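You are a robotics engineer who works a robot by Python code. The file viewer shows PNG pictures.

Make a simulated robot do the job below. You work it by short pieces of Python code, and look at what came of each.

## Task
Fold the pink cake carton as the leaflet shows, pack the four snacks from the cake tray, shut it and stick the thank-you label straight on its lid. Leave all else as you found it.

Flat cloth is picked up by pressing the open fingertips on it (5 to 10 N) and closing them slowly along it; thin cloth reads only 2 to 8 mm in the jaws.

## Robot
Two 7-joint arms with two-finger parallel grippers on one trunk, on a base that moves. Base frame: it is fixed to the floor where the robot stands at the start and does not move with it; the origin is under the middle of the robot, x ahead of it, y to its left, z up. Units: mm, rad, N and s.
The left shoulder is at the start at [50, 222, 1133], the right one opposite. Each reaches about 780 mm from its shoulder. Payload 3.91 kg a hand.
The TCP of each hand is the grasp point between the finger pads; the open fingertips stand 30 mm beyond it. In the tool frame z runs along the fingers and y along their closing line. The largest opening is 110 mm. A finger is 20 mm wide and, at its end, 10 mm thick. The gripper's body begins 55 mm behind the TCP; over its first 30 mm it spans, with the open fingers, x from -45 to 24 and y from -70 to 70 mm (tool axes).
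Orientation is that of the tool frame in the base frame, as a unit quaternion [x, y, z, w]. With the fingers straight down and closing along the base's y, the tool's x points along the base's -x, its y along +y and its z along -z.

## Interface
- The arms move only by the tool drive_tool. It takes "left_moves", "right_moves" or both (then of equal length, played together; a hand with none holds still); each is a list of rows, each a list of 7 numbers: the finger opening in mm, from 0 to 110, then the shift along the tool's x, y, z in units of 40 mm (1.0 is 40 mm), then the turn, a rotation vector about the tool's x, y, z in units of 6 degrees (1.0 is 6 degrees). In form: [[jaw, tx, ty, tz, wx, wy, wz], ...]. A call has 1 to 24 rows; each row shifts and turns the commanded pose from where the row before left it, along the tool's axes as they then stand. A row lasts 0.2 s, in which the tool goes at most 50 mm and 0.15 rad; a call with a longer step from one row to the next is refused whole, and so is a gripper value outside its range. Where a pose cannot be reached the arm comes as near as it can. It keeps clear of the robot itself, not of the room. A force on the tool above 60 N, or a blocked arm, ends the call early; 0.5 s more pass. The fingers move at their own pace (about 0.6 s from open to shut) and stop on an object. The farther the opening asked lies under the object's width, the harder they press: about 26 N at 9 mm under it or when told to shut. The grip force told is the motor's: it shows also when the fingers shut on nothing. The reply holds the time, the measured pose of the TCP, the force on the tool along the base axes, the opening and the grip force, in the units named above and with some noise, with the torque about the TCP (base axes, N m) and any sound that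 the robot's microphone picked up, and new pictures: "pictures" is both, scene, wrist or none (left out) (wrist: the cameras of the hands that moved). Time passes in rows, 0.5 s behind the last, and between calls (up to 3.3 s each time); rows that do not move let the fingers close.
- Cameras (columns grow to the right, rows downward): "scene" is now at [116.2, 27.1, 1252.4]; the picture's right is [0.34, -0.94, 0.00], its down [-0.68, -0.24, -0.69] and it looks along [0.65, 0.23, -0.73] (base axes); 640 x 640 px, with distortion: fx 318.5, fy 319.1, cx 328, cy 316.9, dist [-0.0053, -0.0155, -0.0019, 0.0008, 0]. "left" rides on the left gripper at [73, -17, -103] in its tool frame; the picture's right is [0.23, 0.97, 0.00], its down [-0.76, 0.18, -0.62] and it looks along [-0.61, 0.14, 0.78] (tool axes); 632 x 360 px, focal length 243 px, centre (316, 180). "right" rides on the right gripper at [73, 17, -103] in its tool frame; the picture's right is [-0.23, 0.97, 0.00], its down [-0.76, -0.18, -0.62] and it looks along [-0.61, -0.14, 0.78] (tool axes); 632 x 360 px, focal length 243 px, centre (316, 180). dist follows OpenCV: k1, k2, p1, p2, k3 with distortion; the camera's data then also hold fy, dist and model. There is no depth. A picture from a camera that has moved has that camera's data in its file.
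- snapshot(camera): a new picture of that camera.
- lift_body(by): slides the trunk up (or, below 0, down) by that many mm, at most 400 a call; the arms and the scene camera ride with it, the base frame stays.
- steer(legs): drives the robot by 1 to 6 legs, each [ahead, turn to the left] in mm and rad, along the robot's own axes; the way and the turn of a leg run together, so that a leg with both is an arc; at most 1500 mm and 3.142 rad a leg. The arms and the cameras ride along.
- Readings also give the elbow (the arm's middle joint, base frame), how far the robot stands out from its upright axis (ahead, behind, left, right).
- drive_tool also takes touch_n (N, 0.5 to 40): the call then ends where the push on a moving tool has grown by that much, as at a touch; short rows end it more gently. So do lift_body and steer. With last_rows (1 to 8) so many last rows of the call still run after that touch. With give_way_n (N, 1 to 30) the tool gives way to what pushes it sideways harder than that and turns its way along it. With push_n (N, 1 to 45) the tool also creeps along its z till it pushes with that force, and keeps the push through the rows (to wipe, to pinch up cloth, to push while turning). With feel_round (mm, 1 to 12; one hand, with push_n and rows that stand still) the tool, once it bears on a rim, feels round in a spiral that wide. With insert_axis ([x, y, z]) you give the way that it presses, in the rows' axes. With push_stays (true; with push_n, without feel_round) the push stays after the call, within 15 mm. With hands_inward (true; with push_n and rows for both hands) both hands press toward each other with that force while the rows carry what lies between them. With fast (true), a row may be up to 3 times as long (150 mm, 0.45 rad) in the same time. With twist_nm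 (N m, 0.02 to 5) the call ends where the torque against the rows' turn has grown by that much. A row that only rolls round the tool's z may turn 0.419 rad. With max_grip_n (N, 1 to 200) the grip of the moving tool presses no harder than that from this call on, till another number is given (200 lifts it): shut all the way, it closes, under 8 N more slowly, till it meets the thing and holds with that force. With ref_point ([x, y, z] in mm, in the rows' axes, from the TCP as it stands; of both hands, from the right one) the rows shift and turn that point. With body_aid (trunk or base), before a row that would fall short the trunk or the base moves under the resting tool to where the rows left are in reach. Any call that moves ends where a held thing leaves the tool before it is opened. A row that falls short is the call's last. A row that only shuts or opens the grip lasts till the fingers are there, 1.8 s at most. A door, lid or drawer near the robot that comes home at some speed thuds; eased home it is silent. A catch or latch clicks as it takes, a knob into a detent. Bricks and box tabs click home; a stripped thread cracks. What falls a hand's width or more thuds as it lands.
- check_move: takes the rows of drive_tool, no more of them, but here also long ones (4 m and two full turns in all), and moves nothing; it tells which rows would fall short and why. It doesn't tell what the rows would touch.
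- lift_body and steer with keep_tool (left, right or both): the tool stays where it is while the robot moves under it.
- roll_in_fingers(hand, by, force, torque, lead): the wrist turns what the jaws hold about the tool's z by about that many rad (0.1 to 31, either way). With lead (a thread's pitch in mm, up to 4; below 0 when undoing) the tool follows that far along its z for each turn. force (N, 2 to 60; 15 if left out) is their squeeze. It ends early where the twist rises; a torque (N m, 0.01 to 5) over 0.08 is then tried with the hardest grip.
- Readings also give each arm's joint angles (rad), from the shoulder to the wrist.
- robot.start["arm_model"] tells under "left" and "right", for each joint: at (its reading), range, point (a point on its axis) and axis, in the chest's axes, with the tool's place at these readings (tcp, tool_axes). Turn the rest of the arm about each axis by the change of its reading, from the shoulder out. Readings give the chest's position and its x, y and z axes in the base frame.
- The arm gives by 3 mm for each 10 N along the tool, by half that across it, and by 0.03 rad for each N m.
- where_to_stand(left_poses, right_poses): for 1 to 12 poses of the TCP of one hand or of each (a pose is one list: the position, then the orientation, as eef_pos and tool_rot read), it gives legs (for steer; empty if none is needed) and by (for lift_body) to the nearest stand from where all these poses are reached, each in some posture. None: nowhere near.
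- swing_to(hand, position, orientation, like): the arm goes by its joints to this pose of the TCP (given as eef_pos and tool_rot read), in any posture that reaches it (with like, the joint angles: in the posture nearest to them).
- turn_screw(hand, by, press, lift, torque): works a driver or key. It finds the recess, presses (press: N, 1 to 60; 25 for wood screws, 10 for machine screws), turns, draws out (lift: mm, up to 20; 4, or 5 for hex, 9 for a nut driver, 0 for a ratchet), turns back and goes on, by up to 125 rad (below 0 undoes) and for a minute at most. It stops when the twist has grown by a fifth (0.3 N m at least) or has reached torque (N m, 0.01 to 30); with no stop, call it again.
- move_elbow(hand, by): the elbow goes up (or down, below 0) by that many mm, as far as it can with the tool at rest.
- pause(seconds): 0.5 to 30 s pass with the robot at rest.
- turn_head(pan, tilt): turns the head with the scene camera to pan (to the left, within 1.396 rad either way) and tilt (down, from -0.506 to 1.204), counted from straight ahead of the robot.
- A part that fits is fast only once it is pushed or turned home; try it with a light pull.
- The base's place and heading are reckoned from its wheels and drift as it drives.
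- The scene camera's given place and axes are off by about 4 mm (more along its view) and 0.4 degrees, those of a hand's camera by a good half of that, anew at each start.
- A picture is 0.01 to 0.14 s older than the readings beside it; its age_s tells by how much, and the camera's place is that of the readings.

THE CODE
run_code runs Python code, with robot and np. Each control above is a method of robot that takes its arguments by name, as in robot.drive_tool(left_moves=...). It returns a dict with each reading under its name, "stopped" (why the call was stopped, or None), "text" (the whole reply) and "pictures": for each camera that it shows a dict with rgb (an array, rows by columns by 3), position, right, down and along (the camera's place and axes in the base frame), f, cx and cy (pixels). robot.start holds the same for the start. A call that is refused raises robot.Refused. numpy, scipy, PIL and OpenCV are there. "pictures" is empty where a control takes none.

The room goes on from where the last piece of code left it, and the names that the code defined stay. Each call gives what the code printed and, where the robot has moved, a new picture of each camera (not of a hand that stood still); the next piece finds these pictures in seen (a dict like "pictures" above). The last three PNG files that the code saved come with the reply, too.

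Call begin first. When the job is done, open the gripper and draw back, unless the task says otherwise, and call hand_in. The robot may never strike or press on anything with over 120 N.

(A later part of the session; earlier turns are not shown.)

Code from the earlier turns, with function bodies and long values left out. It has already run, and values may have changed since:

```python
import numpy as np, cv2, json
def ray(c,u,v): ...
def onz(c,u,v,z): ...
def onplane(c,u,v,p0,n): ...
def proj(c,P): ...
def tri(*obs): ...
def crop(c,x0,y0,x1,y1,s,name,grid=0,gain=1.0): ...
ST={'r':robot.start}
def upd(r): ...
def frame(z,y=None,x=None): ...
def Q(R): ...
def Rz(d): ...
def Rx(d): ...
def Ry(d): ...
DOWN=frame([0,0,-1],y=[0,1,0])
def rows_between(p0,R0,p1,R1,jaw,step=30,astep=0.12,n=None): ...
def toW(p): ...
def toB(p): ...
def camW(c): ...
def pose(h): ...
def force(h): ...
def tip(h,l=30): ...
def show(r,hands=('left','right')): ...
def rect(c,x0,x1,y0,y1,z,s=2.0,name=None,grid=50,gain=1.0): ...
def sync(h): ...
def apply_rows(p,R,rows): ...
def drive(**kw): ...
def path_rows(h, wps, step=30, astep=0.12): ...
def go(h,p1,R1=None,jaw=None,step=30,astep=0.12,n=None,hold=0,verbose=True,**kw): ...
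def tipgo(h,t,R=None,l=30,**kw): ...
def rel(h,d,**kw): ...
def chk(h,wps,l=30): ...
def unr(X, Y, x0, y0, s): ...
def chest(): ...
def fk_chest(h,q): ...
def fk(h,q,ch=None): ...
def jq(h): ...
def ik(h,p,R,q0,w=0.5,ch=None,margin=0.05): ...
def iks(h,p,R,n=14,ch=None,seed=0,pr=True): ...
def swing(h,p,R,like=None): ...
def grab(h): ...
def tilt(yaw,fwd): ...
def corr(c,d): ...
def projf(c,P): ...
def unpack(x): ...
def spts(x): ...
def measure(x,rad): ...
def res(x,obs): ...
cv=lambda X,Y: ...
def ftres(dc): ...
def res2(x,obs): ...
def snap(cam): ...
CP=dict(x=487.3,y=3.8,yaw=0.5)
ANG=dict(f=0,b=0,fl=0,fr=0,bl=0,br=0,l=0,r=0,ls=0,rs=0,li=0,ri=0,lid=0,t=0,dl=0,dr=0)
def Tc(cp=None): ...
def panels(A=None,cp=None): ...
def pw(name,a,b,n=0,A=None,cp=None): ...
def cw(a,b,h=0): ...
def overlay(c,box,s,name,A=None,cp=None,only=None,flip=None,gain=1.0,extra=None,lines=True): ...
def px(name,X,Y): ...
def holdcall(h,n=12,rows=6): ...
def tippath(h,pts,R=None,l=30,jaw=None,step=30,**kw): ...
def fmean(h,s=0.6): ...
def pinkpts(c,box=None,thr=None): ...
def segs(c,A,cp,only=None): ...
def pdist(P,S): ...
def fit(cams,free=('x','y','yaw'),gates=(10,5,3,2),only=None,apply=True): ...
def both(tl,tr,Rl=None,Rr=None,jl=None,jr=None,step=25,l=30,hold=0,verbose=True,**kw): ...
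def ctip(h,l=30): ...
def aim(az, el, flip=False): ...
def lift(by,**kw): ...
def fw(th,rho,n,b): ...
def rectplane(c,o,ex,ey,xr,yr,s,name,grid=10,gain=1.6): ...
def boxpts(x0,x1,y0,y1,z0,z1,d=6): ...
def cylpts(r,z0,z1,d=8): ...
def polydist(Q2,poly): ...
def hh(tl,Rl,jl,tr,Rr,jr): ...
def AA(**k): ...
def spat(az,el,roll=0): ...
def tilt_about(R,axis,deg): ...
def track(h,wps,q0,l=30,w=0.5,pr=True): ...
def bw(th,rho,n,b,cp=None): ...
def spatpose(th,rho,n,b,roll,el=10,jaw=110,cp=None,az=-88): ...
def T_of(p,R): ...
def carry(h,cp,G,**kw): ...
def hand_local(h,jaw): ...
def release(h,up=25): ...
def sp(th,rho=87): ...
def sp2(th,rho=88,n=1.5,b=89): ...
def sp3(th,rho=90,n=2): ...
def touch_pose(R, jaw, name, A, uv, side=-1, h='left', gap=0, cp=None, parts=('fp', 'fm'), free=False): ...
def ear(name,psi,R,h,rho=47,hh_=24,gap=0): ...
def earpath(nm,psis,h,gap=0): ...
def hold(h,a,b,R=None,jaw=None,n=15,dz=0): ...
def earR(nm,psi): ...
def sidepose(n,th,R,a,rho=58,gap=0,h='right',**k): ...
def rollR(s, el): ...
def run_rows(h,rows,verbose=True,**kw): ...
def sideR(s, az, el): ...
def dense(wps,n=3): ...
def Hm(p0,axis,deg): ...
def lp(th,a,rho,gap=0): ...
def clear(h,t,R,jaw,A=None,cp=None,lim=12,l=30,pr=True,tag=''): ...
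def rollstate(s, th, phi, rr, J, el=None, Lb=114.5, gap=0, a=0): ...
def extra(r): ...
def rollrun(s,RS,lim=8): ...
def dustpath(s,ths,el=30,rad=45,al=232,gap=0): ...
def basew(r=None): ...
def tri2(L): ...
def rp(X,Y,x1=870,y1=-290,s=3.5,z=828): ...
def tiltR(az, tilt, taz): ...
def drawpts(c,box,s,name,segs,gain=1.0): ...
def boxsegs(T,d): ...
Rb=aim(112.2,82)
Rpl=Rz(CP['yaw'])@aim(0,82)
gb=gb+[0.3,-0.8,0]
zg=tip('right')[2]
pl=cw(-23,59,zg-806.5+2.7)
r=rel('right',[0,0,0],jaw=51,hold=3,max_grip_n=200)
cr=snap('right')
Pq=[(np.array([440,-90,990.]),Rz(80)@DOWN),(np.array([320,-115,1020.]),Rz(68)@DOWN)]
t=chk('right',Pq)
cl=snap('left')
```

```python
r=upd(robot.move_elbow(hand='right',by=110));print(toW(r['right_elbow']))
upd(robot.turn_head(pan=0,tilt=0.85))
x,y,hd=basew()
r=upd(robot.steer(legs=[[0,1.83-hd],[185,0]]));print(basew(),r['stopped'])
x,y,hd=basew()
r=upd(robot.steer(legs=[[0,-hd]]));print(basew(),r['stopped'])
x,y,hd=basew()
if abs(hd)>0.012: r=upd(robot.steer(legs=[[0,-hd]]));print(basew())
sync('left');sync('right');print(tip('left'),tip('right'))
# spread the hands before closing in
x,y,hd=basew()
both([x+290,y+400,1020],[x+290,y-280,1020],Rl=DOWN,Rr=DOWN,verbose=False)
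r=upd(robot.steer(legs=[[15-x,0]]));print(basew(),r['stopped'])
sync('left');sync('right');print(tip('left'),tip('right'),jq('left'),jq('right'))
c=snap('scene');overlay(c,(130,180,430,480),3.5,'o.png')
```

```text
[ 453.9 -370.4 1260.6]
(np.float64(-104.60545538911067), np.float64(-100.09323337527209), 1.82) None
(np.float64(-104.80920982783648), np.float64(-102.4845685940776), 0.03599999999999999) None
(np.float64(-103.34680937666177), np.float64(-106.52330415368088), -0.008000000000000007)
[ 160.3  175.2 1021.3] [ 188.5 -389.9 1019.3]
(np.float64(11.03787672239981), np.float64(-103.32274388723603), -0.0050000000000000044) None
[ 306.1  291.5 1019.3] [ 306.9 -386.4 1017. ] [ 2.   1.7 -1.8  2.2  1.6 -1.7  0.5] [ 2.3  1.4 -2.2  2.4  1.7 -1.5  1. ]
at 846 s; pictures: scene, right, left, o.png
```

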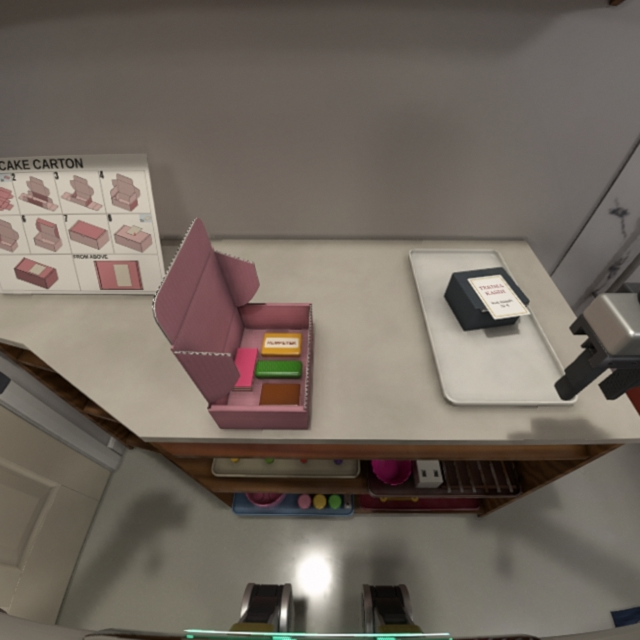

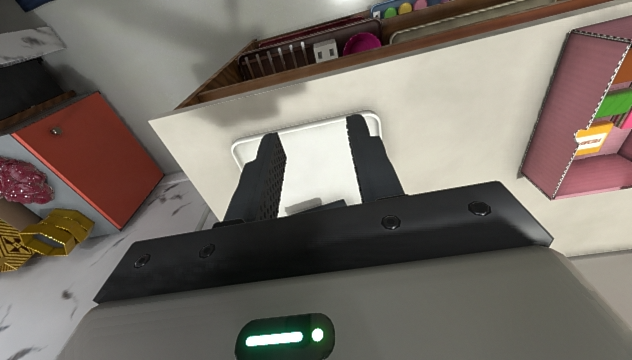

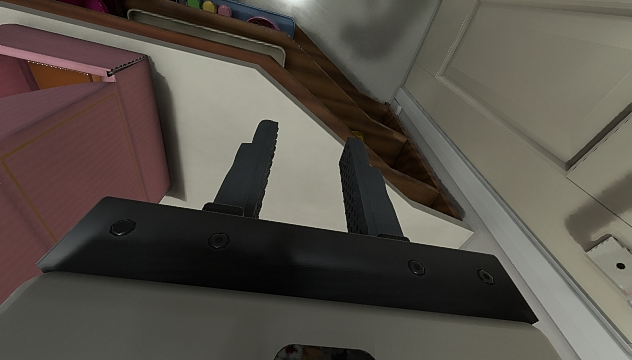

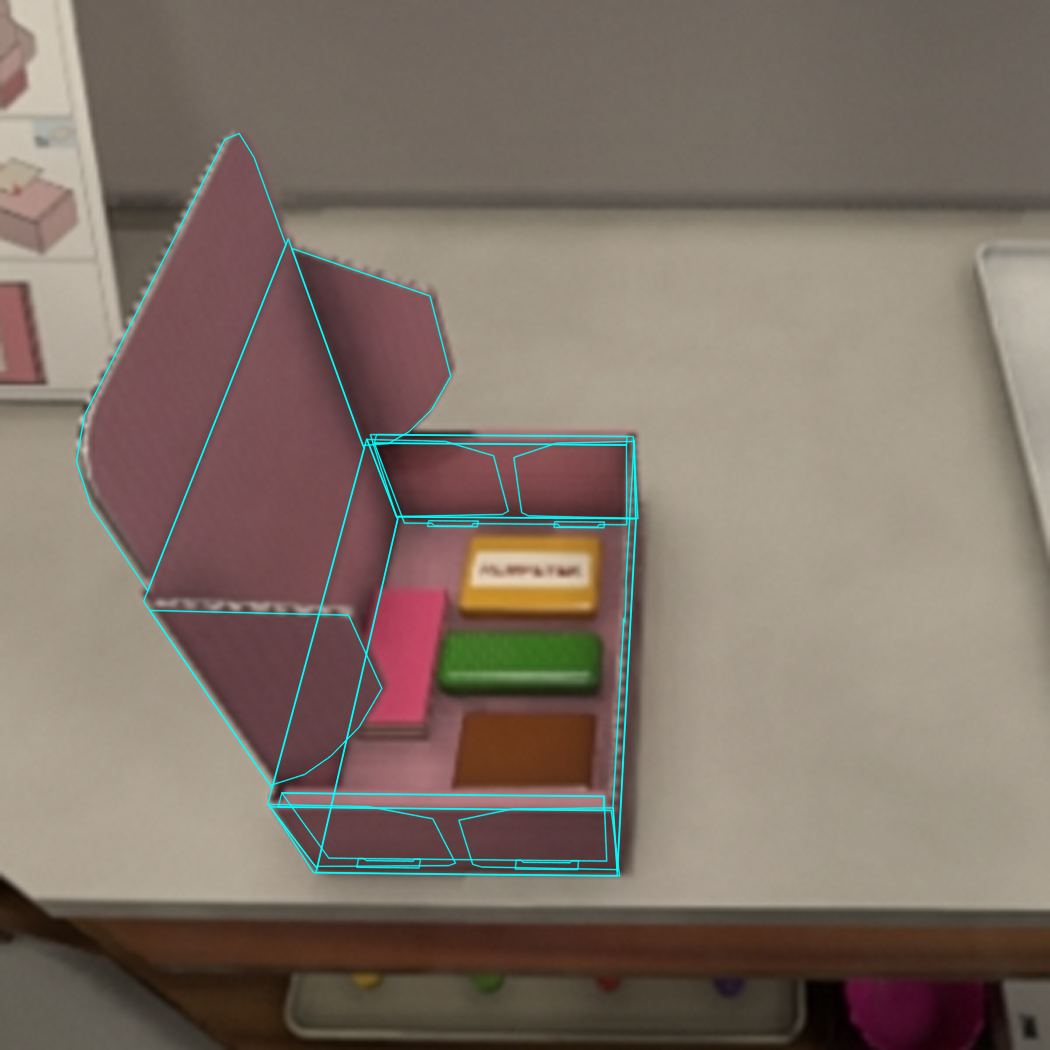

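```python
fit([c],free=('x','y','yaw','f','lid','dl','dr'),gates=(4,3,2))
def RC(s,el): return Rz(CP['yaw']-90)@rollR(s,el)
def fork(t,b=15,r0=18,A=None):
    A=AA(**(A or {}));A['t']=t
    T=panels(A)['t'][0];p=(T@[289+r0,b,0,1])[:3];z=-T[:3,0]
    return p,frame(z,x=(Tc()[:3,1]))
FK=[fork(t) for t in range(0,113,14)]
for t,(p,R) in zip(range(0,113,14),FK):
    print(t,p.round(0),R[:,2].round(2),end=' ');clear('right',p,R,5,A=AA(t=t),lim=15)
Pin=[(np.array([330,-200,1030.]),DOWN),(np.array([315,FK[0][0][1],1040.]),FK[0][1]),(FK[0][0]+[0,0,4],FK[0][1])]
for p in Pin+[(np.array([320,0,1037.]),DOWN)]: clear('right',p[0],p[1],30,lim=20)
chk('right',Pin+FK[2::2])
qs=track('right',Pin+FK[2::2],jq('right'))
Rb=RC(1,25);bs=touch_pose(Rb,0,'b',AA(),(73.3+52,0),-1,'left',gap=0.5)
Pb=[(np.array([420,260,940.]),RC(1,55)),(bs+[0,40,10],Rb),(bs,Rb)]
for p in Pb: clear('left',p[0],p[1],0,lim=20)
chk('left',Pb);qs=track('left',Pb,jq('left'))
```

```text
{'x': 462.1, 'y': 3.8, 'yaw': 90.2, 'f': 91.0, 'lid': 0.8, 'dl': 104.5, 'dr': 97.7} n [604] of [1850] med 0.41
0 [ 447.   85. 1035.] [ 0. -0. -1.]  fp-t:1 fm-t:1
14 [ 447.   81. 1034.] [-0.   0.2 -1. ]  fp-t:1 fm-t:1
28 [ 447.   76. 1033.] [-0.   0.4 -0.9]  fp-t:1 fm-t:1
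42 [ 447.   73. 1031.] [-0.   0.7 -0.8]  fp-t:1 fm-t:1
56 [ 447.   70. 1027.] [-0.   0.8 -0.6]  fp-t:1 fm-t:1
70 [ 447.   68. 1024.] [-0.   0.9 -0.4]  fp-t:1 fm-t:1
84 [ 447.   67. 1019.] [-0.   1.  -0.1]  fp-t:1 fm-t:1
98 [ 447.   67. 1015.] [-0.   1.   0.1]  fp-t:1 fm-lid:15 fm-t:1
112 [ 447.   68. 1011.] [-0.   0.9  0.3]  fp-t:1 fm-lid:11 fm-t:1
 
 
 fp-t:14 fm-t:14
 
right hand would fall short: row 9 (row 9: joint 2 at its end (1 is at the shoulder); short by 39.0 mm and 0.0 rad; another posture of the arm reaches the last pose; with body_aid the robot looks for a place from which the rows are in reach)
[ 330. -200. 1030.] [2.1, 0.58, -1.98, 2.22, 1.88, -1.24, 1.49] err 0.0 elbow [ 289.2 -472.1 1337.5]
[ 315.   85. 1040.] [1.75, -0.35, -1.57, 1.34, 1.76, -1.56, 1.69] err 3.8 elbow [ 330.6 -201.9 1263. ]
[ 447.   85. 1039.] [1.69, -0.35, -1.57, 0.92, 1.67, -1.57, 1.27] err 19.0 elbow [ 333.2 -201.9 1245.7]
[ 447.   76. 1033.] [1.53, -0.03, -1.46, 1.31, 1.61, -1.23, 1.31] err 0.0 elbow [ 359.3 -294.7 1202.8]
[ 447.   70. 1027.] [1.23, 0.24, -1.33, 1.56, 1.59, -0.82, 1.14] err 0.0 elbow [ 341.2 -374.9 1120.3]
[ 447.   67. 1019.] [0.76, 0.24, -1.0, 1.52, 1.86, -0.69, 0.48] err 0.0 elbow [ 272.6 -377.5 1008.6]
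[ 447.   68. 1011.] [0.46, -0.04, -0.64, 1.17, 2.23, -1.01, -0.23] err 0.0 elbow [ 207.6 -298.1  953.9]
 
 
 fp-b:5 fp-lid:20 fm-b:1 fm-lid:10
every row is in reach
[420. 260. 940.] [1.56, 1.36, -1.86, 1.51, 2.23, -1.23, -0.06] err 0.0 elbow [ 145.   408.  1206.3]
[462. 126. 863.] [1.03, 0.96, -1.63, 1.13, 2.79, -1.17, -0.48] err 0.0 elbow [ 222.9  353.5 1116.1]
[462.  86. 853.] [1.02, 0.91, -1.64, 1.19, 2.78, -1.06, -0.46] err 0.0 elbow [ 230.4  344.8 1108.6]
at 846 s; pictures: scene
```

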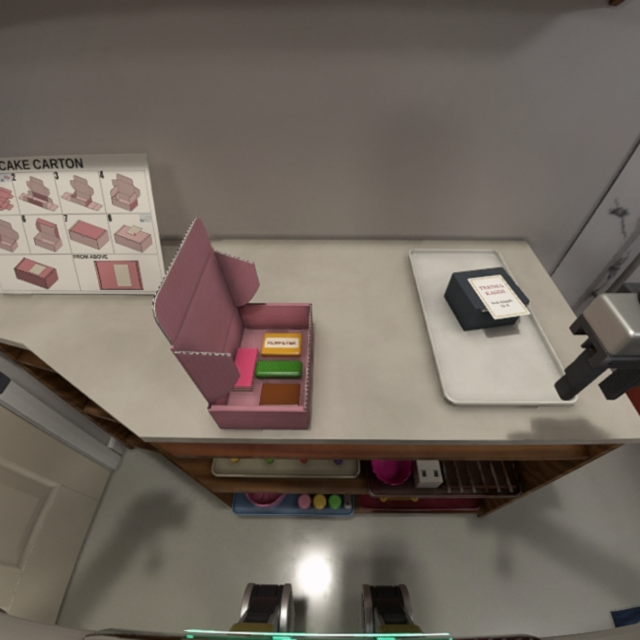

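```python
r=upd(robot.move_elbow(hand='right',by=-150));r=upd(robot.move_elbow(hand='left',by=-150));sync('left');sync('right')
print(jq('left'),jq('right'))
Rg=Rz(CP['yaw']-90)@DOWN;g=cw(-73.3,28,42)
Pq=[(np.array([400,-200,950.]),Rg),(g+[0,0,60],Rg)]
for p in Pq+[(g,Rg)]: clear('right',p[0],p[1],24,lim=20)
t=chk('right',Pq+[(g,Rg),(g+[0,-72,0],Rg)]);assert 'every row' in t
tippath('right',Pq,jaw=24,step=25)
tipgo('right',g,Rg,step=10,verbose=False)
rel('right',[0,0,0],jaw=9,hold=1,verbose=False)
r=rel('right',[0,0,0],jaw=0,hold=2)
r=rel('right',[0,-72,1],step=6)
rel('right',[0,0,0],jaw=10,hold=1,verbose=False)
rel('right',[0,0,0],jaw=24,hold=1,verbose=False)
rel('right',[0,0,55],verbose=False)
tipgo('right',np.array([380,-260,990.]),DOWN,verbose=False)
CP['y']-=72
c=snap('scene');fit([c],free=('x','y','yaw','f','lid','dl','dr'),gates=(6,4,3,2));overlay(c,(170,180,470,480),3.5,'o.png')
```

```text
[ 2.7  1.8 -2.5  2.2  1.5 -1.9  0.5] [ 0.6  1.2 -0.3  2.4  1.5 -2.   1. ]
 
 
 fp-f:10 fm-f:12
every row is in reach
t=854.6 stopped=None
 right: p=[432.7 -70.  933.2] tip=[432.7 -70.1 903.2] z=[-0.0, -0.0, -1.0] y=[-0.01, 1.0, -0.0] F=[ 0.8 -0.7  0.2] open=23.5 g=0.0
  >> stops so far: 1
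t=858.8 stopped=None
 right: p=[435.1 -71.  874.3] tip=[435.1 -71.1 844.3] z=[-0.0, -0.0, -1.0] y=[-0.01, 1.0, -0.0] F=[ 1.7 -0.6  0.5] open=2.5 g=26.2
  >> stops so far: 1
t=862.3 stopped=None
 right: p=[ 432.9 -141.5  875.5] tip=[ 432.9 -141.5  845.5] z=[-0.0, -0.0, -1.0] y=[-0.01, 1.0, -0.0] F=[0.4 0.8 0. ] open=2.5 g=26.2
  >> stops so far: 1
{'x': 460.7, 'y': -67.5, 'yaw': 90.5, 'f': 90.1, 'lid': 1.3, 'dl': 104.5, 'dr': 97.6} n [544] of [1821] med 0.29
at 866 s; pictures: scene, right, o.png
```

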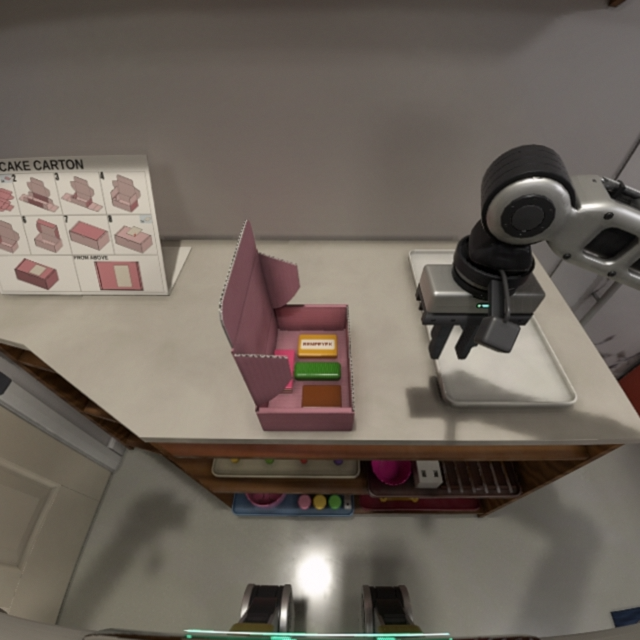

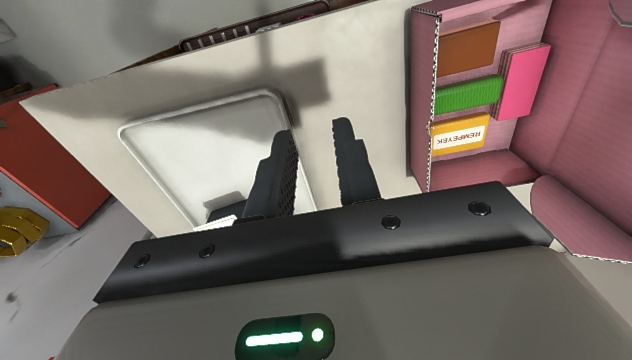

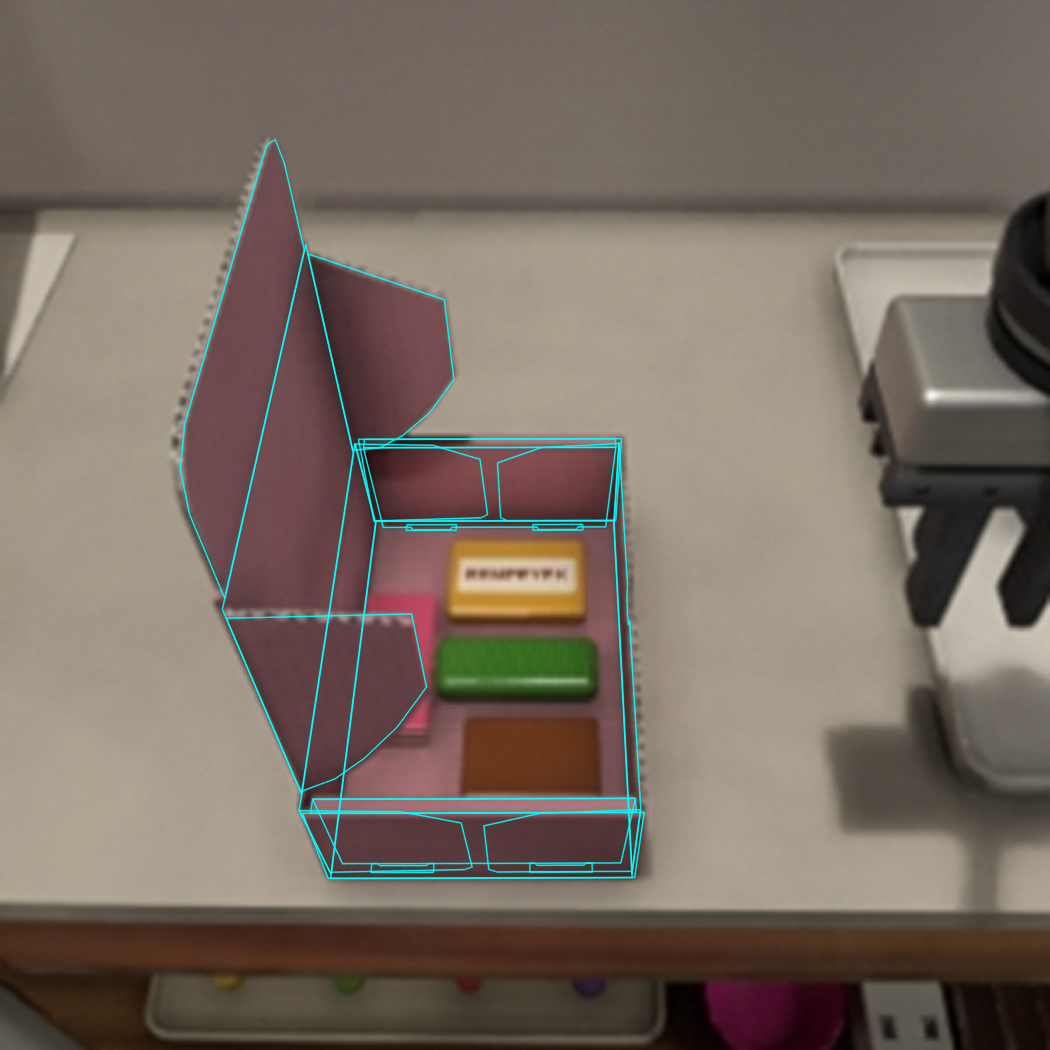

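```python
ANG.update(dl=102,f=89.5)
print(toW(ST['r']['left_elbow']))
swing('left',np.array([330,260,1040.]),DOWN,like=[1.2,1.3,-1.2,2.2,1.6,-1.6,0.8]);print(jq('left'),toW(ST['r']['left_elbow']))
TS=list(range(0,113,14))
FK=[fork(t) for t in TS]
Pin=[(np.array([330,-200,1030.]),DOWN),(np.array([315,FK[0][0][1],1040.]),FK[0][1]),(FK[0][0]+[0,0,4],FK[0][1])]
chk('right',Pin+FK[2::2])
qs=track('right',Pin+FK[2::2],jq('right'))
Rb=RC(1,25);bs=touch_pose(Rb,0,'b',AA(),(73.3+52,0),-1,'left',gap=0.5)
Pb=[(np.array([420,220,940.]),RC(1,55)),(bs+[0,40,10],Rb),(bs,Rb)]
chk('left',Pb);qs=track('left',Pb,jq('left'))
```

```text
[  58.7  416.7 1162.5]
t=870.2 stopped=None
 left: p=[ 330.5  259.7 1039.3] tip=[ 330.6  259.7 1009.3] z=[0.0, 0.0, -1.0] y=[0.0, 1.0, 0.0] F=[-0.5  0.4 -1.4] open=39.9 g=0.1
  >> stops so far: 1
[ 2.1  1.5 -2.   2.2  1.6 -1.6  0.6] [  88.7  418.2 1212.5]
every row is in reach
[ 330. -200. 1030.] [1.37, 0.6, -1.2, 2.22, 1.59, -1.87, 1.59] err 0.0 elbow [ 316.1 -475.  1163.3]
[ 315.   12. 1040.] [1.49, -0.15, -1.33, 1.65, 1.51, -1.85, 1.78] err 0.0 elbow [ 354.2 -259.9 1187.4]
[ 445.   12. 1039.] [1.55, -0.18, -1.35, 1.15, 1.45, -1.79, 1.3] err 0.0 elbow [ 352.9 -251.6 1205.2]
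[ 445.    4. 1033.] [1.31, 0.16, -1.17, 1.55, 1.42, -1.46, 1.3] err 0.0 elbow [ 352.1 -353.1 1138.7]
[ 445.   -3. 1027.] [0.98, 0.37, -0.99, 1.72, 1.49, -1.09, 1.05] err 0.0 elbow [ 304.8 -415.1 1058.1]
[ 445.   -6. 1019.] [0.58, 0.32, -0.71, 1.65, 1.79, -0.93, 0.49] err 0.0 elbow [ 232.9 -404.2  975.3]
[ 445.   -5. 1011.] [0.35, 0.05, -0.46, 1.33, 2.13, -1.15, -0.09] err 0.0 elbow [ 183.1 -327.7  933.8]
every row is in reach
[420. 220. 940.] [1.71, 1.33, -2.03, 1.64, 2.23, -1.14, 0.06] err 0.0 elbow [ 151.4  406.5 1210.6]
[460.  54. 863.] [1.09, 0.92, -1.71, 1.33, 2.81, -0.95, -0.41] err 0.0 elbow [ 235.9  346.8 1114.9]
[460.  14. 853.] [1.08, 0.85, -1.72, 1.35, 2.8, -0.85, -0.39] err 0.0 elbow [ 248.4  332.2 1105. ]
at 870 s; pictures: scene, left
```

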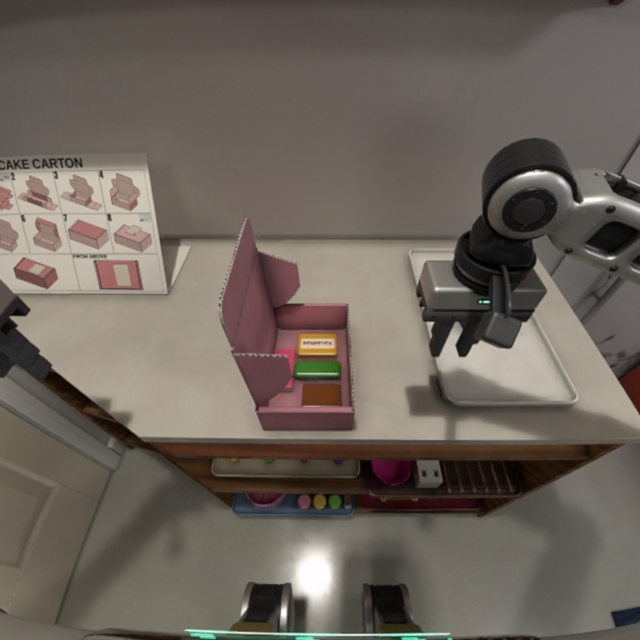

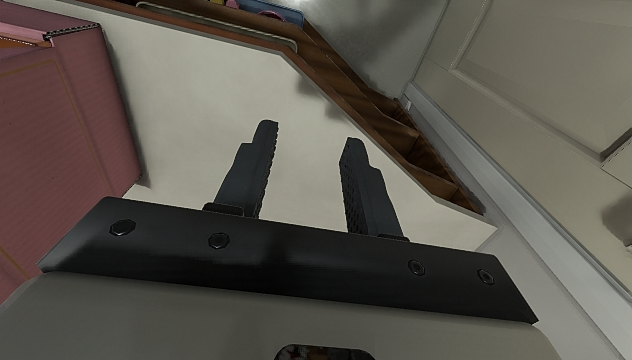

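```python
tippath('left',[Pb[0],(Pb[1][0]+[0,30,25],RC(1,35))],jaw=0,step=25)
r=upd(robot.move_elbow(hand='left',by=-70));sync('left');print(jq('left'),toW(r['left_elbow']))
tippath('left',[Pb[1],(bs+[0,8,0],Rb)],step=12,verbose=False)
tippath('left',[Pb[2]],step=3)
tippath('right',Pin[:2],jaw=36,step=25)
tippath('right',[Pin[2],FK[0]],jaw=36,step=15)
c=snap('scene');overlay(c,(170,100,470,480),3,'o.png')
cr=snap('right');overlay(cr,(100,0,532,300),2.5,'o2.png')
```

```text
t=873.6 stopped=None
 left: p=[459.1 109.9 904.2] tip=[459.4  85.4 886.9] z=[0.01, -0.82, -0.58] y=[-0.01, 0.58, -0.82] F=[ 0.3 -0.   0.5] open=0.2 g=20.2
  >> stops so far: 1
[ 0.8  1.  -1.   1.5  2.2 -1.1  0. ] [ 192.6  357.6 1087.4]
t=877.8 stopped=None
 left: p=[461.3  41.3 867.6] tip=[461.6  14.1 855. ] z=[0.01, -0.91, -0.42] y=[-0.0, 0.42, -0.91] F=[-0.4  0.2  0.2] open=0.2 g=20.3
  >> stops so far: 1
t=880.9 stopped=None
 right: p=[ 315.3   12.5 1072.6] tip=[ 315.2   11.9 1042.6] z=[-0.0, -0.02, -1.0] y=[-0.01, 1.0, -0.02] F=[ 0.1 -0.   0.4] open=36.2 g=0.0
  >> stops so far: 1
t=883.1 stopped=None
 right: p=[ 444.1   11.8 1066.1] tip=[ 444.1   11.3 1036.1] z=[-0.0, -0.02, -1.0] y=[-0.01, 1.0, -0.02] F=[ 0.6  0.  -0.1] open=36.2 g=0.0
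  >> stops so far: 1
at 883 s; pictures: scene, right, left, o.png, o2.png
```

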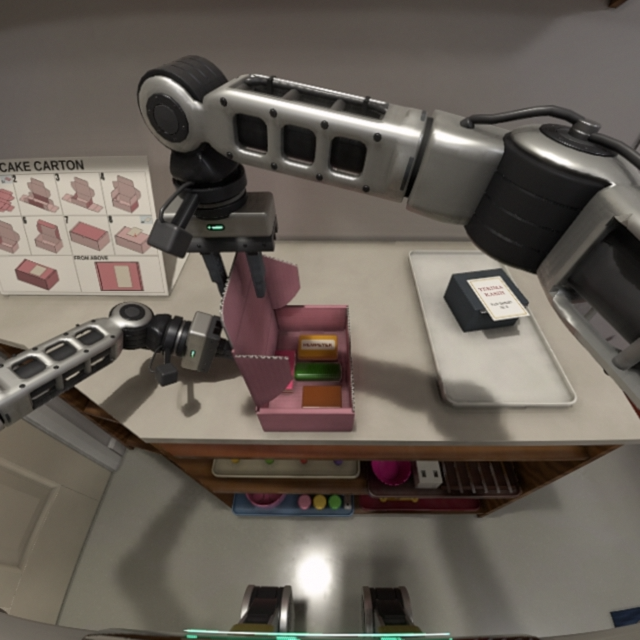

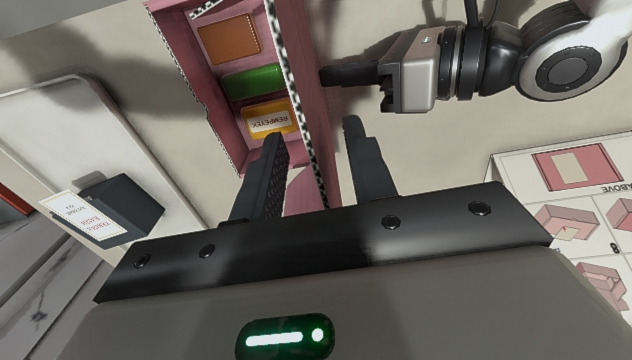

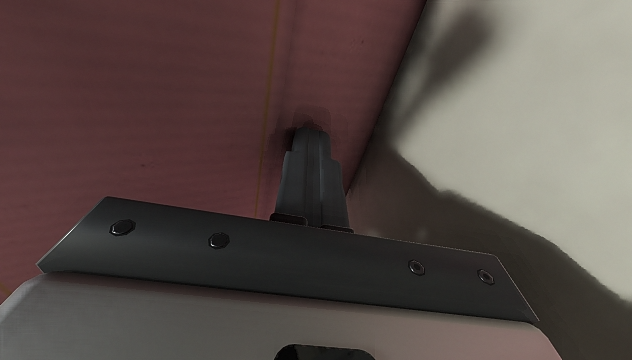

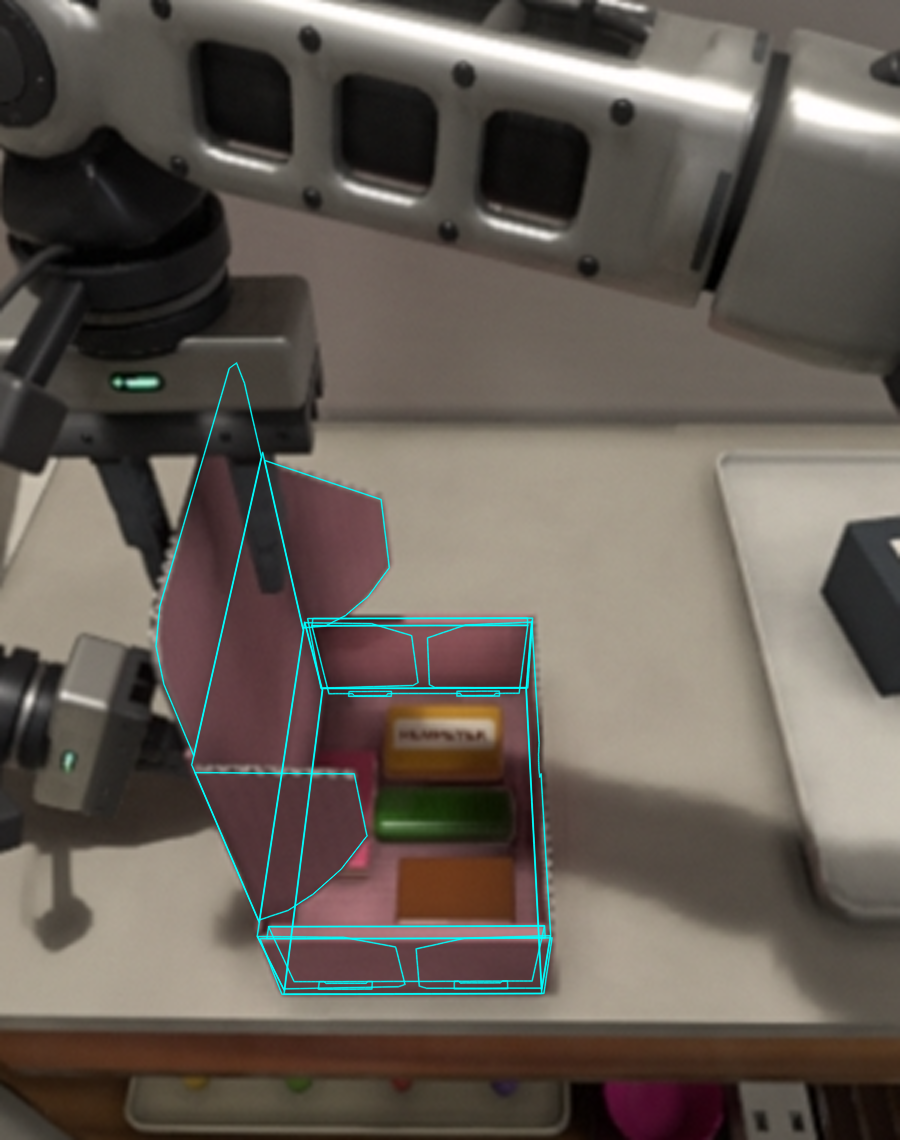

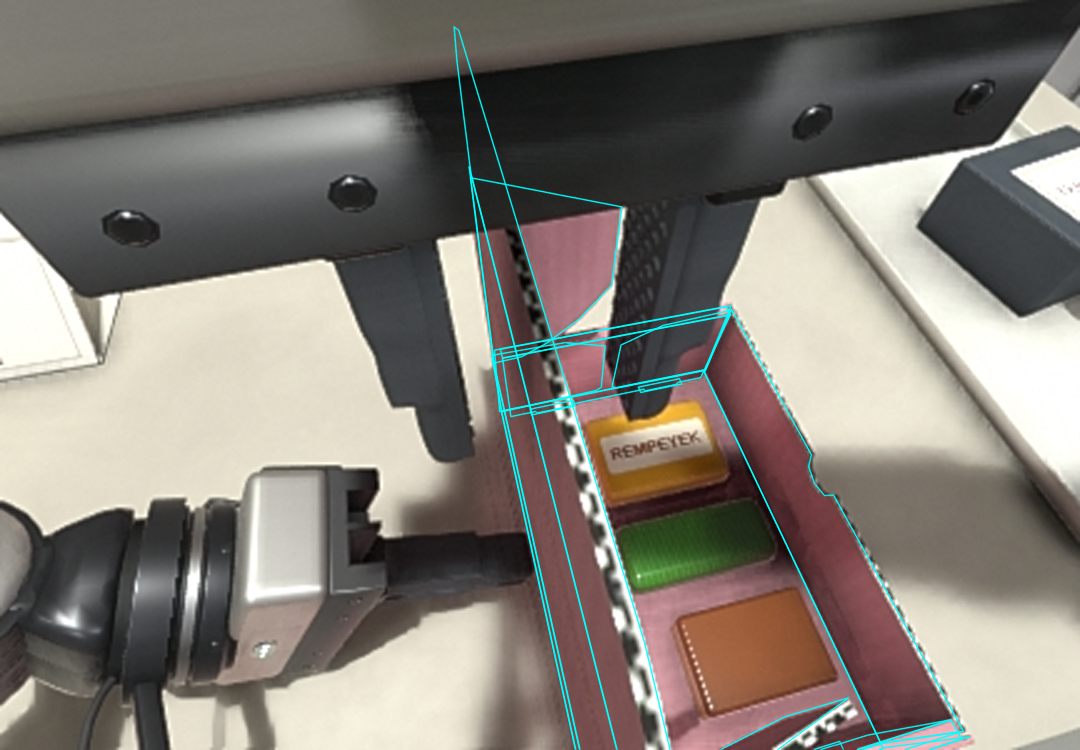

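```python
rel('right',[0,0,0],jaw=4.5,hold=3)
FK=[fork(t) for t in list(range(0,106,7))+[111]]
for i in range(0,len(FK),4):
    r=tippath('right',FK[i+1:i+5] if i+1<len(FK) else FK[-1:],step=6,verbose=False)
    print(i,tip('right'),force('right').round(1),force('left').round(1),r['right_opening'],r['right_grip_force'],r['stopped'])
    if np.linalg.norm(force('right'))>8: break
ANG['t']=107
c=snap('scene');overlay(c,(170,180,470,480),3.5,'o.png')
cr=snap('right');overlay(cr,(100,0,532,300),2.5,'o2.png')
```

```text
t=884.3 stopped=None
 right: p=[ 444.2   12.2 1066.1] tip=[ 444.2   11.7 1036.1] z=[-0.0, -0.02, -1.0] y=[-0.01, 1.0, -0.02] F=[0.8 0.4 0. ] open=4.4 g=0.0
  >> stops so far: 1
0 [ 445.1    2.6 1034.1] [-0.1 -1.4  4.1] [-1.1  1.1 -0.9] 6.5 4.5 None
4 [ 444.2   -3.4 1028.7] [-0.1 -1.   2.2] [-1.6  0.2 -1.4] 5.6 3.8 None
8 [ 446.3   -6.7 1022.3] [ 0.4 -0.1  1.1] [-0.1  0.7  0.4] 5.0 1.6 stopped in row 8 (right hand): the held thing left the tool; the commanded pose is now the measured one
12 [ 444.5   -5.4 1015.1] [ 0.7 -1.1  4.2] [0.9 1.2 0.2] 5.5 2.0 None
16 [ 444.5   -5.4 1015.1] [ 0.5 -0.8  4. ] [0.9 1.1 1. ] 5.5 2.0 None
at 892 s; pictures: scene, right, o.png, o2.png
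```

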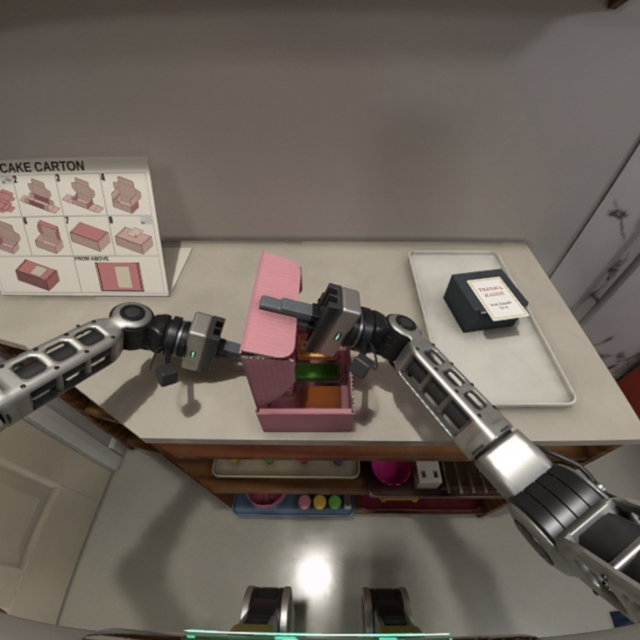

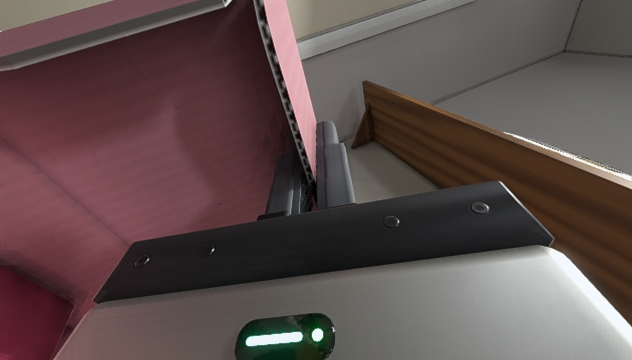

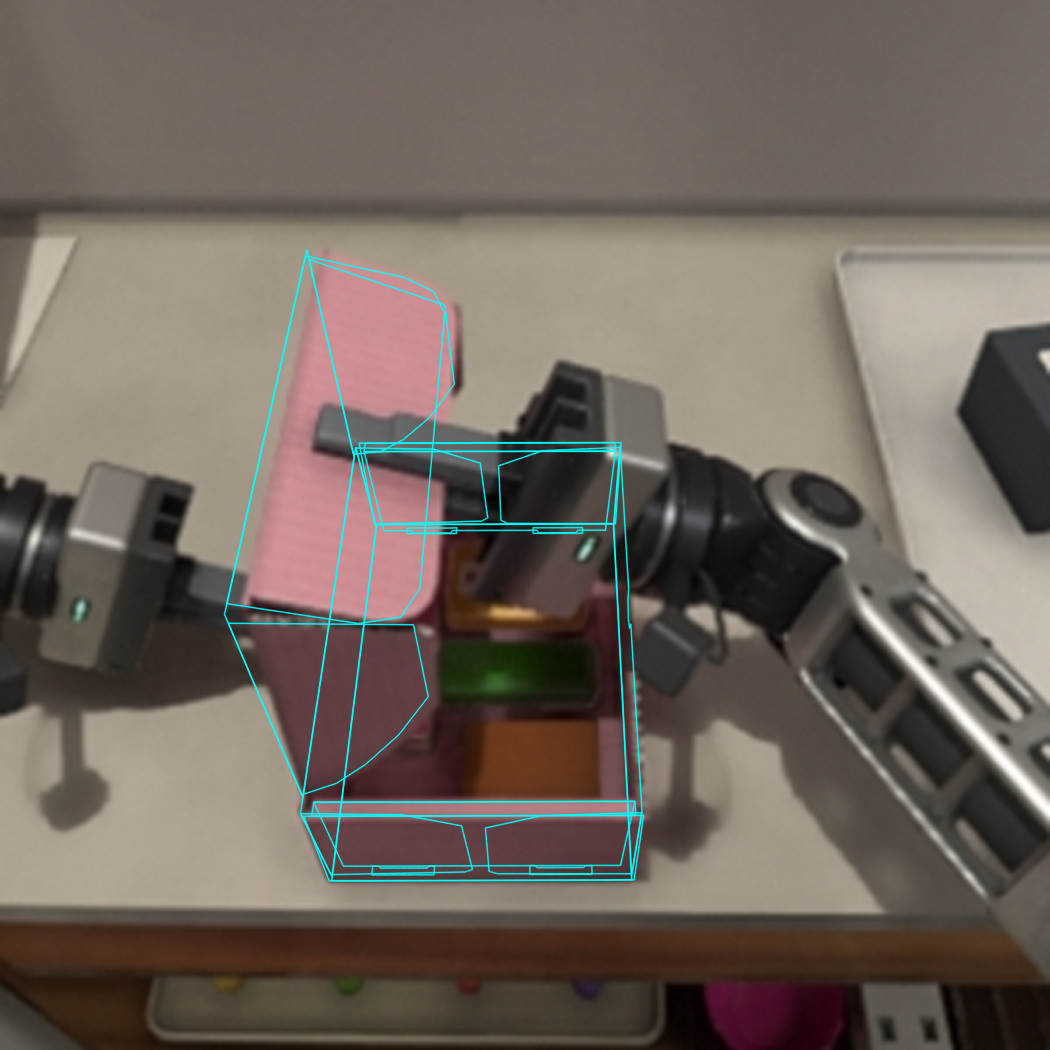

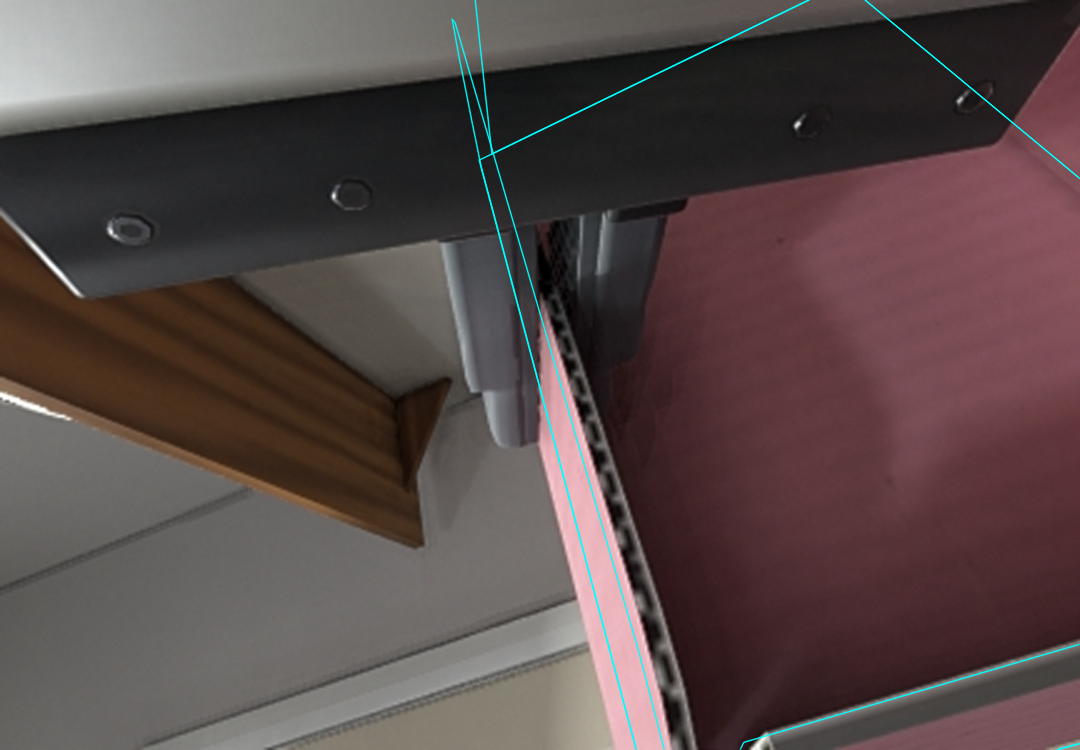

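```python
back=[fork(t) for t in (100,90,80,72)]
tippath('right',back,step=6,verbose=False)
r=rel('right',[0,0,0],jaw=26,hold=2)
p,R=back[-1]
tipgo('right',p-85*R[:,2],R,step=12,verbose=False)
tipgo('right',np.array([440,-230,960.]),RC(-1,15),verbose=False)
ANG.update(t=68,lid=3)
c=snap('scene');fit([c],free=('x','y','yaw','lid','t'),gates=(8,6,4,3,2));overlay(c,(170,180,470,480),3.5,'o.png')
cr=snap('right');overlay(cr,(0,0,632,300),1.8,'o2.png')
```

```text
t=895.9 stopped=None
 right: p=[ 445.5  -34.7 1032.8] tip=[ 445.2   -6.3 1023. ] z=[-0.01, 0.94, -0.33] y=[0.0, 0.33, 0.94] F=[ 1.7  0.1 -0.5] open=25.7 g=0.0
  >> stops so far: 1
{'x': 461.5, 'y': -67.1, 'yaw': 90.2, 'lid': 1.5, 't': 68.4} n [461] of [1745] med 0.46
at 900 s; pictures: scene, right, o.png, o2.png
```

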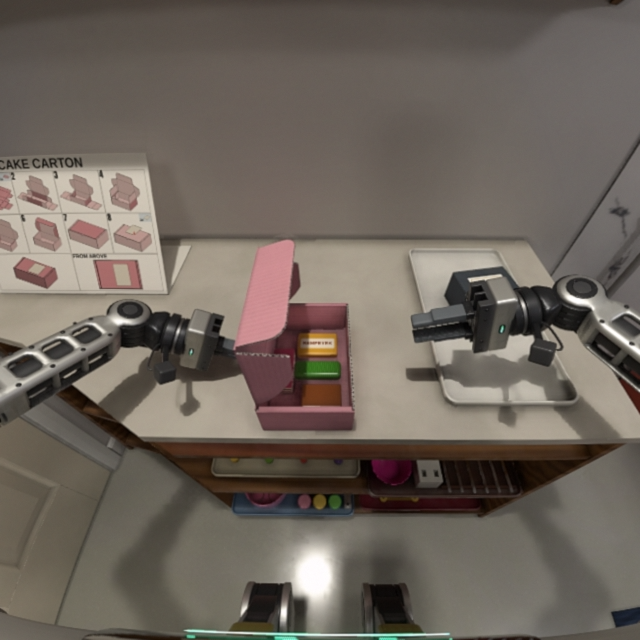

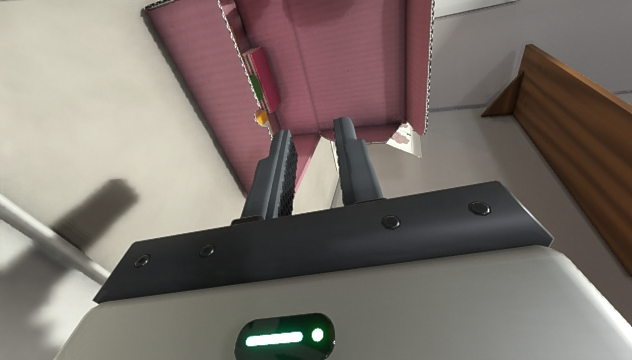

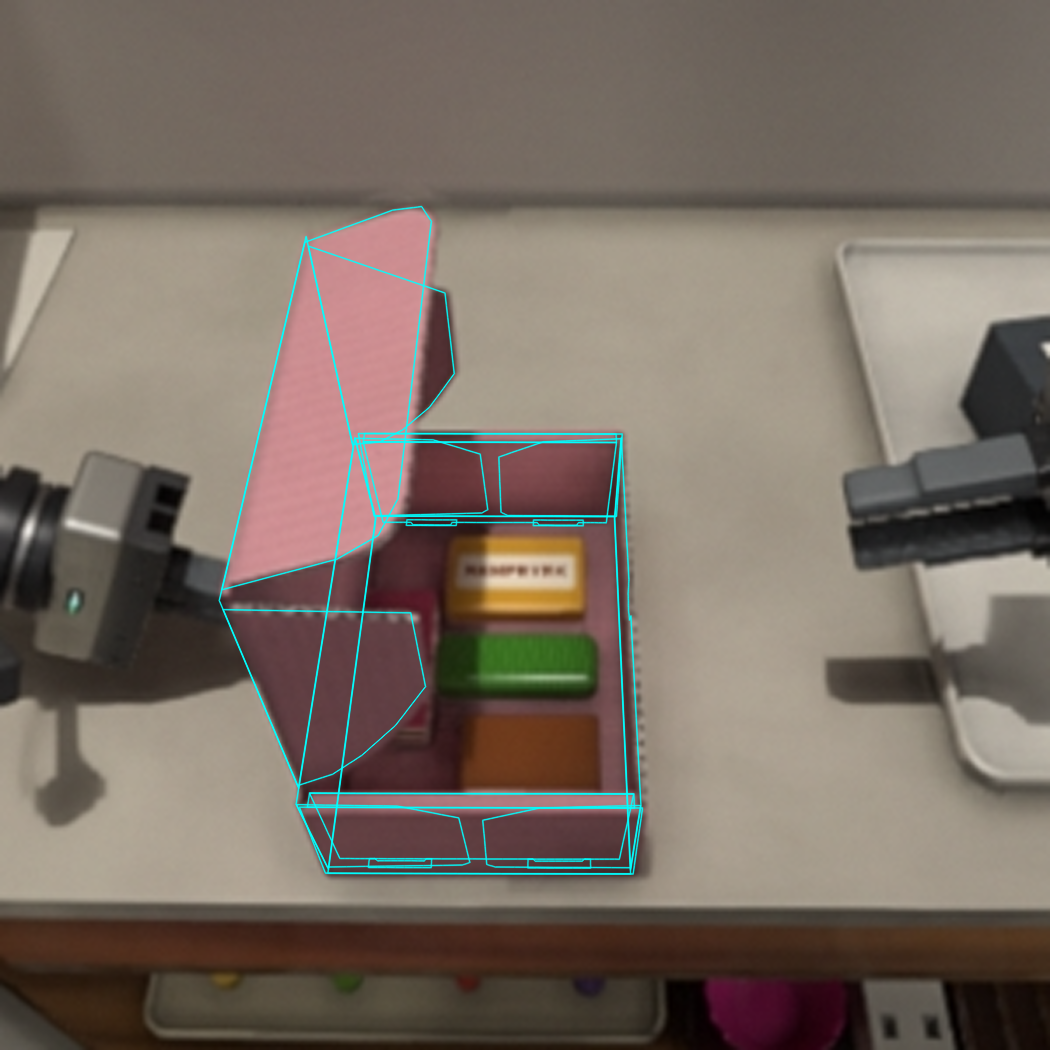

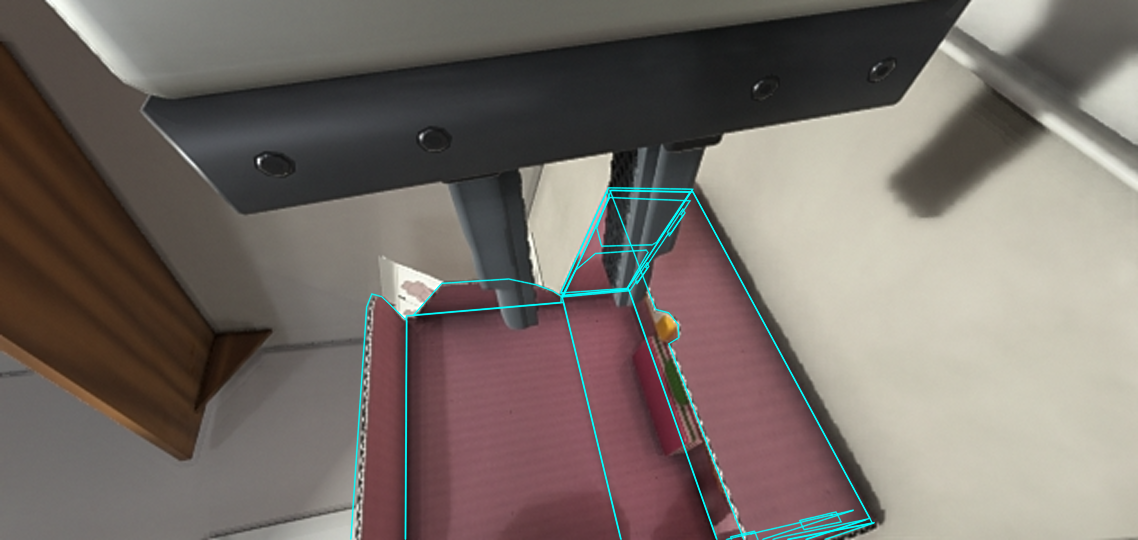

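```python
BB=20
def lidstate(phi,rr=95,J=104,el=None,La=77.0,gap=0,b=BB,bw_=89.5):
    u=lambda d:np.array([np.cos(np.radians(d)),np.sin(np.radians(d))])
    H=np.array([73.3,1.3])+72.2*u(bw_);P=H+rr*u(phi)+(1.35+gap)*u(phi-90)
    if el is None: el=max(25,np.degrees(np.arcsin(np.clip((La-P[0])/J,-1,1))))
    cc=u(90+el);U=P-10*cc if phi<90+el else P
    M=U-J/2*cc
    return cw(M[0],b,M[1]),RC(1,el),float(J),dict(b=bw_,lid=phi-bw_),el,U,U-J*cc
LS=[lidstate(89,gap=15,bw_=87.5)]+[lidstate(p) for p in (92,100,110,120,130,140,148,154,162,170,180)]
for w in LS:
    print(w[3],w[0].round(0),round(w[4]),w[5].round(0),w[6].round(0),end=' ');clear('left',w[0],w[1],w[2],A=AA(**w[3]),lim=8)
Rs=RC(-1,12);fs=touch_pose(Rs,0,'f',AA(),(-73.3-55,BB),-1,'right',gap=0.5)
print(fs);clear('right',fs,Rs,0,lim=25);clear('right',fs+[0,-40,15],Rs,0,lim=25)
for w in LS[4:8]: clear('right',fs,Rs,0,A=AA(**w[3]),lim=25,tag=str(w[3]))
chk('right',[(fs+[0,-50,25],Rs),(fs,Rs)])
chk('left',[(tip('left')+[0,45,20],LS[0][1])]+[(w[0],w[1]) for w in LS[::2]+LS[-1:]])
```

```text
{'b': 87.5, 'lid': 1.5} [441.  53. 912.] 25 [ 99. 159.] [143.  65.]  
{'b': 89.5, 'lid': 2.5} [441.  31. 912.] 25 [ 76. 159.] [120.  65.]  fm-lid:0
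{'b': 89.5, 'lid': 10.5} [441.  18. 911.] 25 [ 63. 158.] [107.  64.]  fm-lid:0
{'b': 89.5, 'lid': 20.5} [441.   2. 907.] 25 [ 47. 154.] [91. 60.]  fm-lid:0
{'b': 89.5, 'lid': 30.5} [441. -15. 911.] 28 [ 28. 156.] [77. 65.]  fp-b:2 fp-lid:8 fm-lid:0
{'b': 89.5, 'lid': 40.5} [441. -22. 906.] 37 [ 14. 147.] [77. 64.]  fp-b:2 fp-lid:8 fm-lid:0
{'b': 89.5, 'lid': 50.5} [441. -28. 900.] 46 [  2. 136.] [77. 64.]  fp-b:2 fp-lid:8 fm-lid:0
{'b': 89.5, 'lid': 58.5} [441. -32. 894.] 53 [ -6. 125.] [77. 62.]  fp-b:2 fm-lid:0
{'b': 89.5, 'lid': 64.5} [441. -34. 889.] 58 [-11. 116.] [77. 61.]  fp-b:2 fm-lid:0
{'b': 89.5, 'lid': 72.5} [441. -37. 881.] 63 [-16. 104.] [77. 58.]  fp-b:2 fm-lid:0
{'b': 89.5, 'lid': 80.5} [441. -38. 872.] 68 [-19.  91.] [77. 52.]  fp-b:2 fm-lid:0
{'b': 89.5, 'lid': 90.5} [441. -39. 858.] 71 [-21.  75.] [77. 40.]  fp-b:2 fm-lid:0
[ 441.7 -145.   856.3]
 fp-f:1 fm-f:3 body-table:20 body-tray:21
 body-tray:24
{'b': 89.5, 'lid': 30.5} fp-f:1 fm-f:3 body-table:20 body-tray:21
{'b': 89.5, 'lid': 40.5} fp-f:1 fm-f:3 body-table:20 body-tray:21
{'b': 89.5, 'lid': 50.5} fp-f:1 fm-f:3 body-table:20 body-tray:21
{'b': 89.5, 'lid': 58.5} fp-f:1 fm-f:3 body-table:20 body-tray:21
every row is in reach
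every row is in reach
at 900 s; pictures: scene
```

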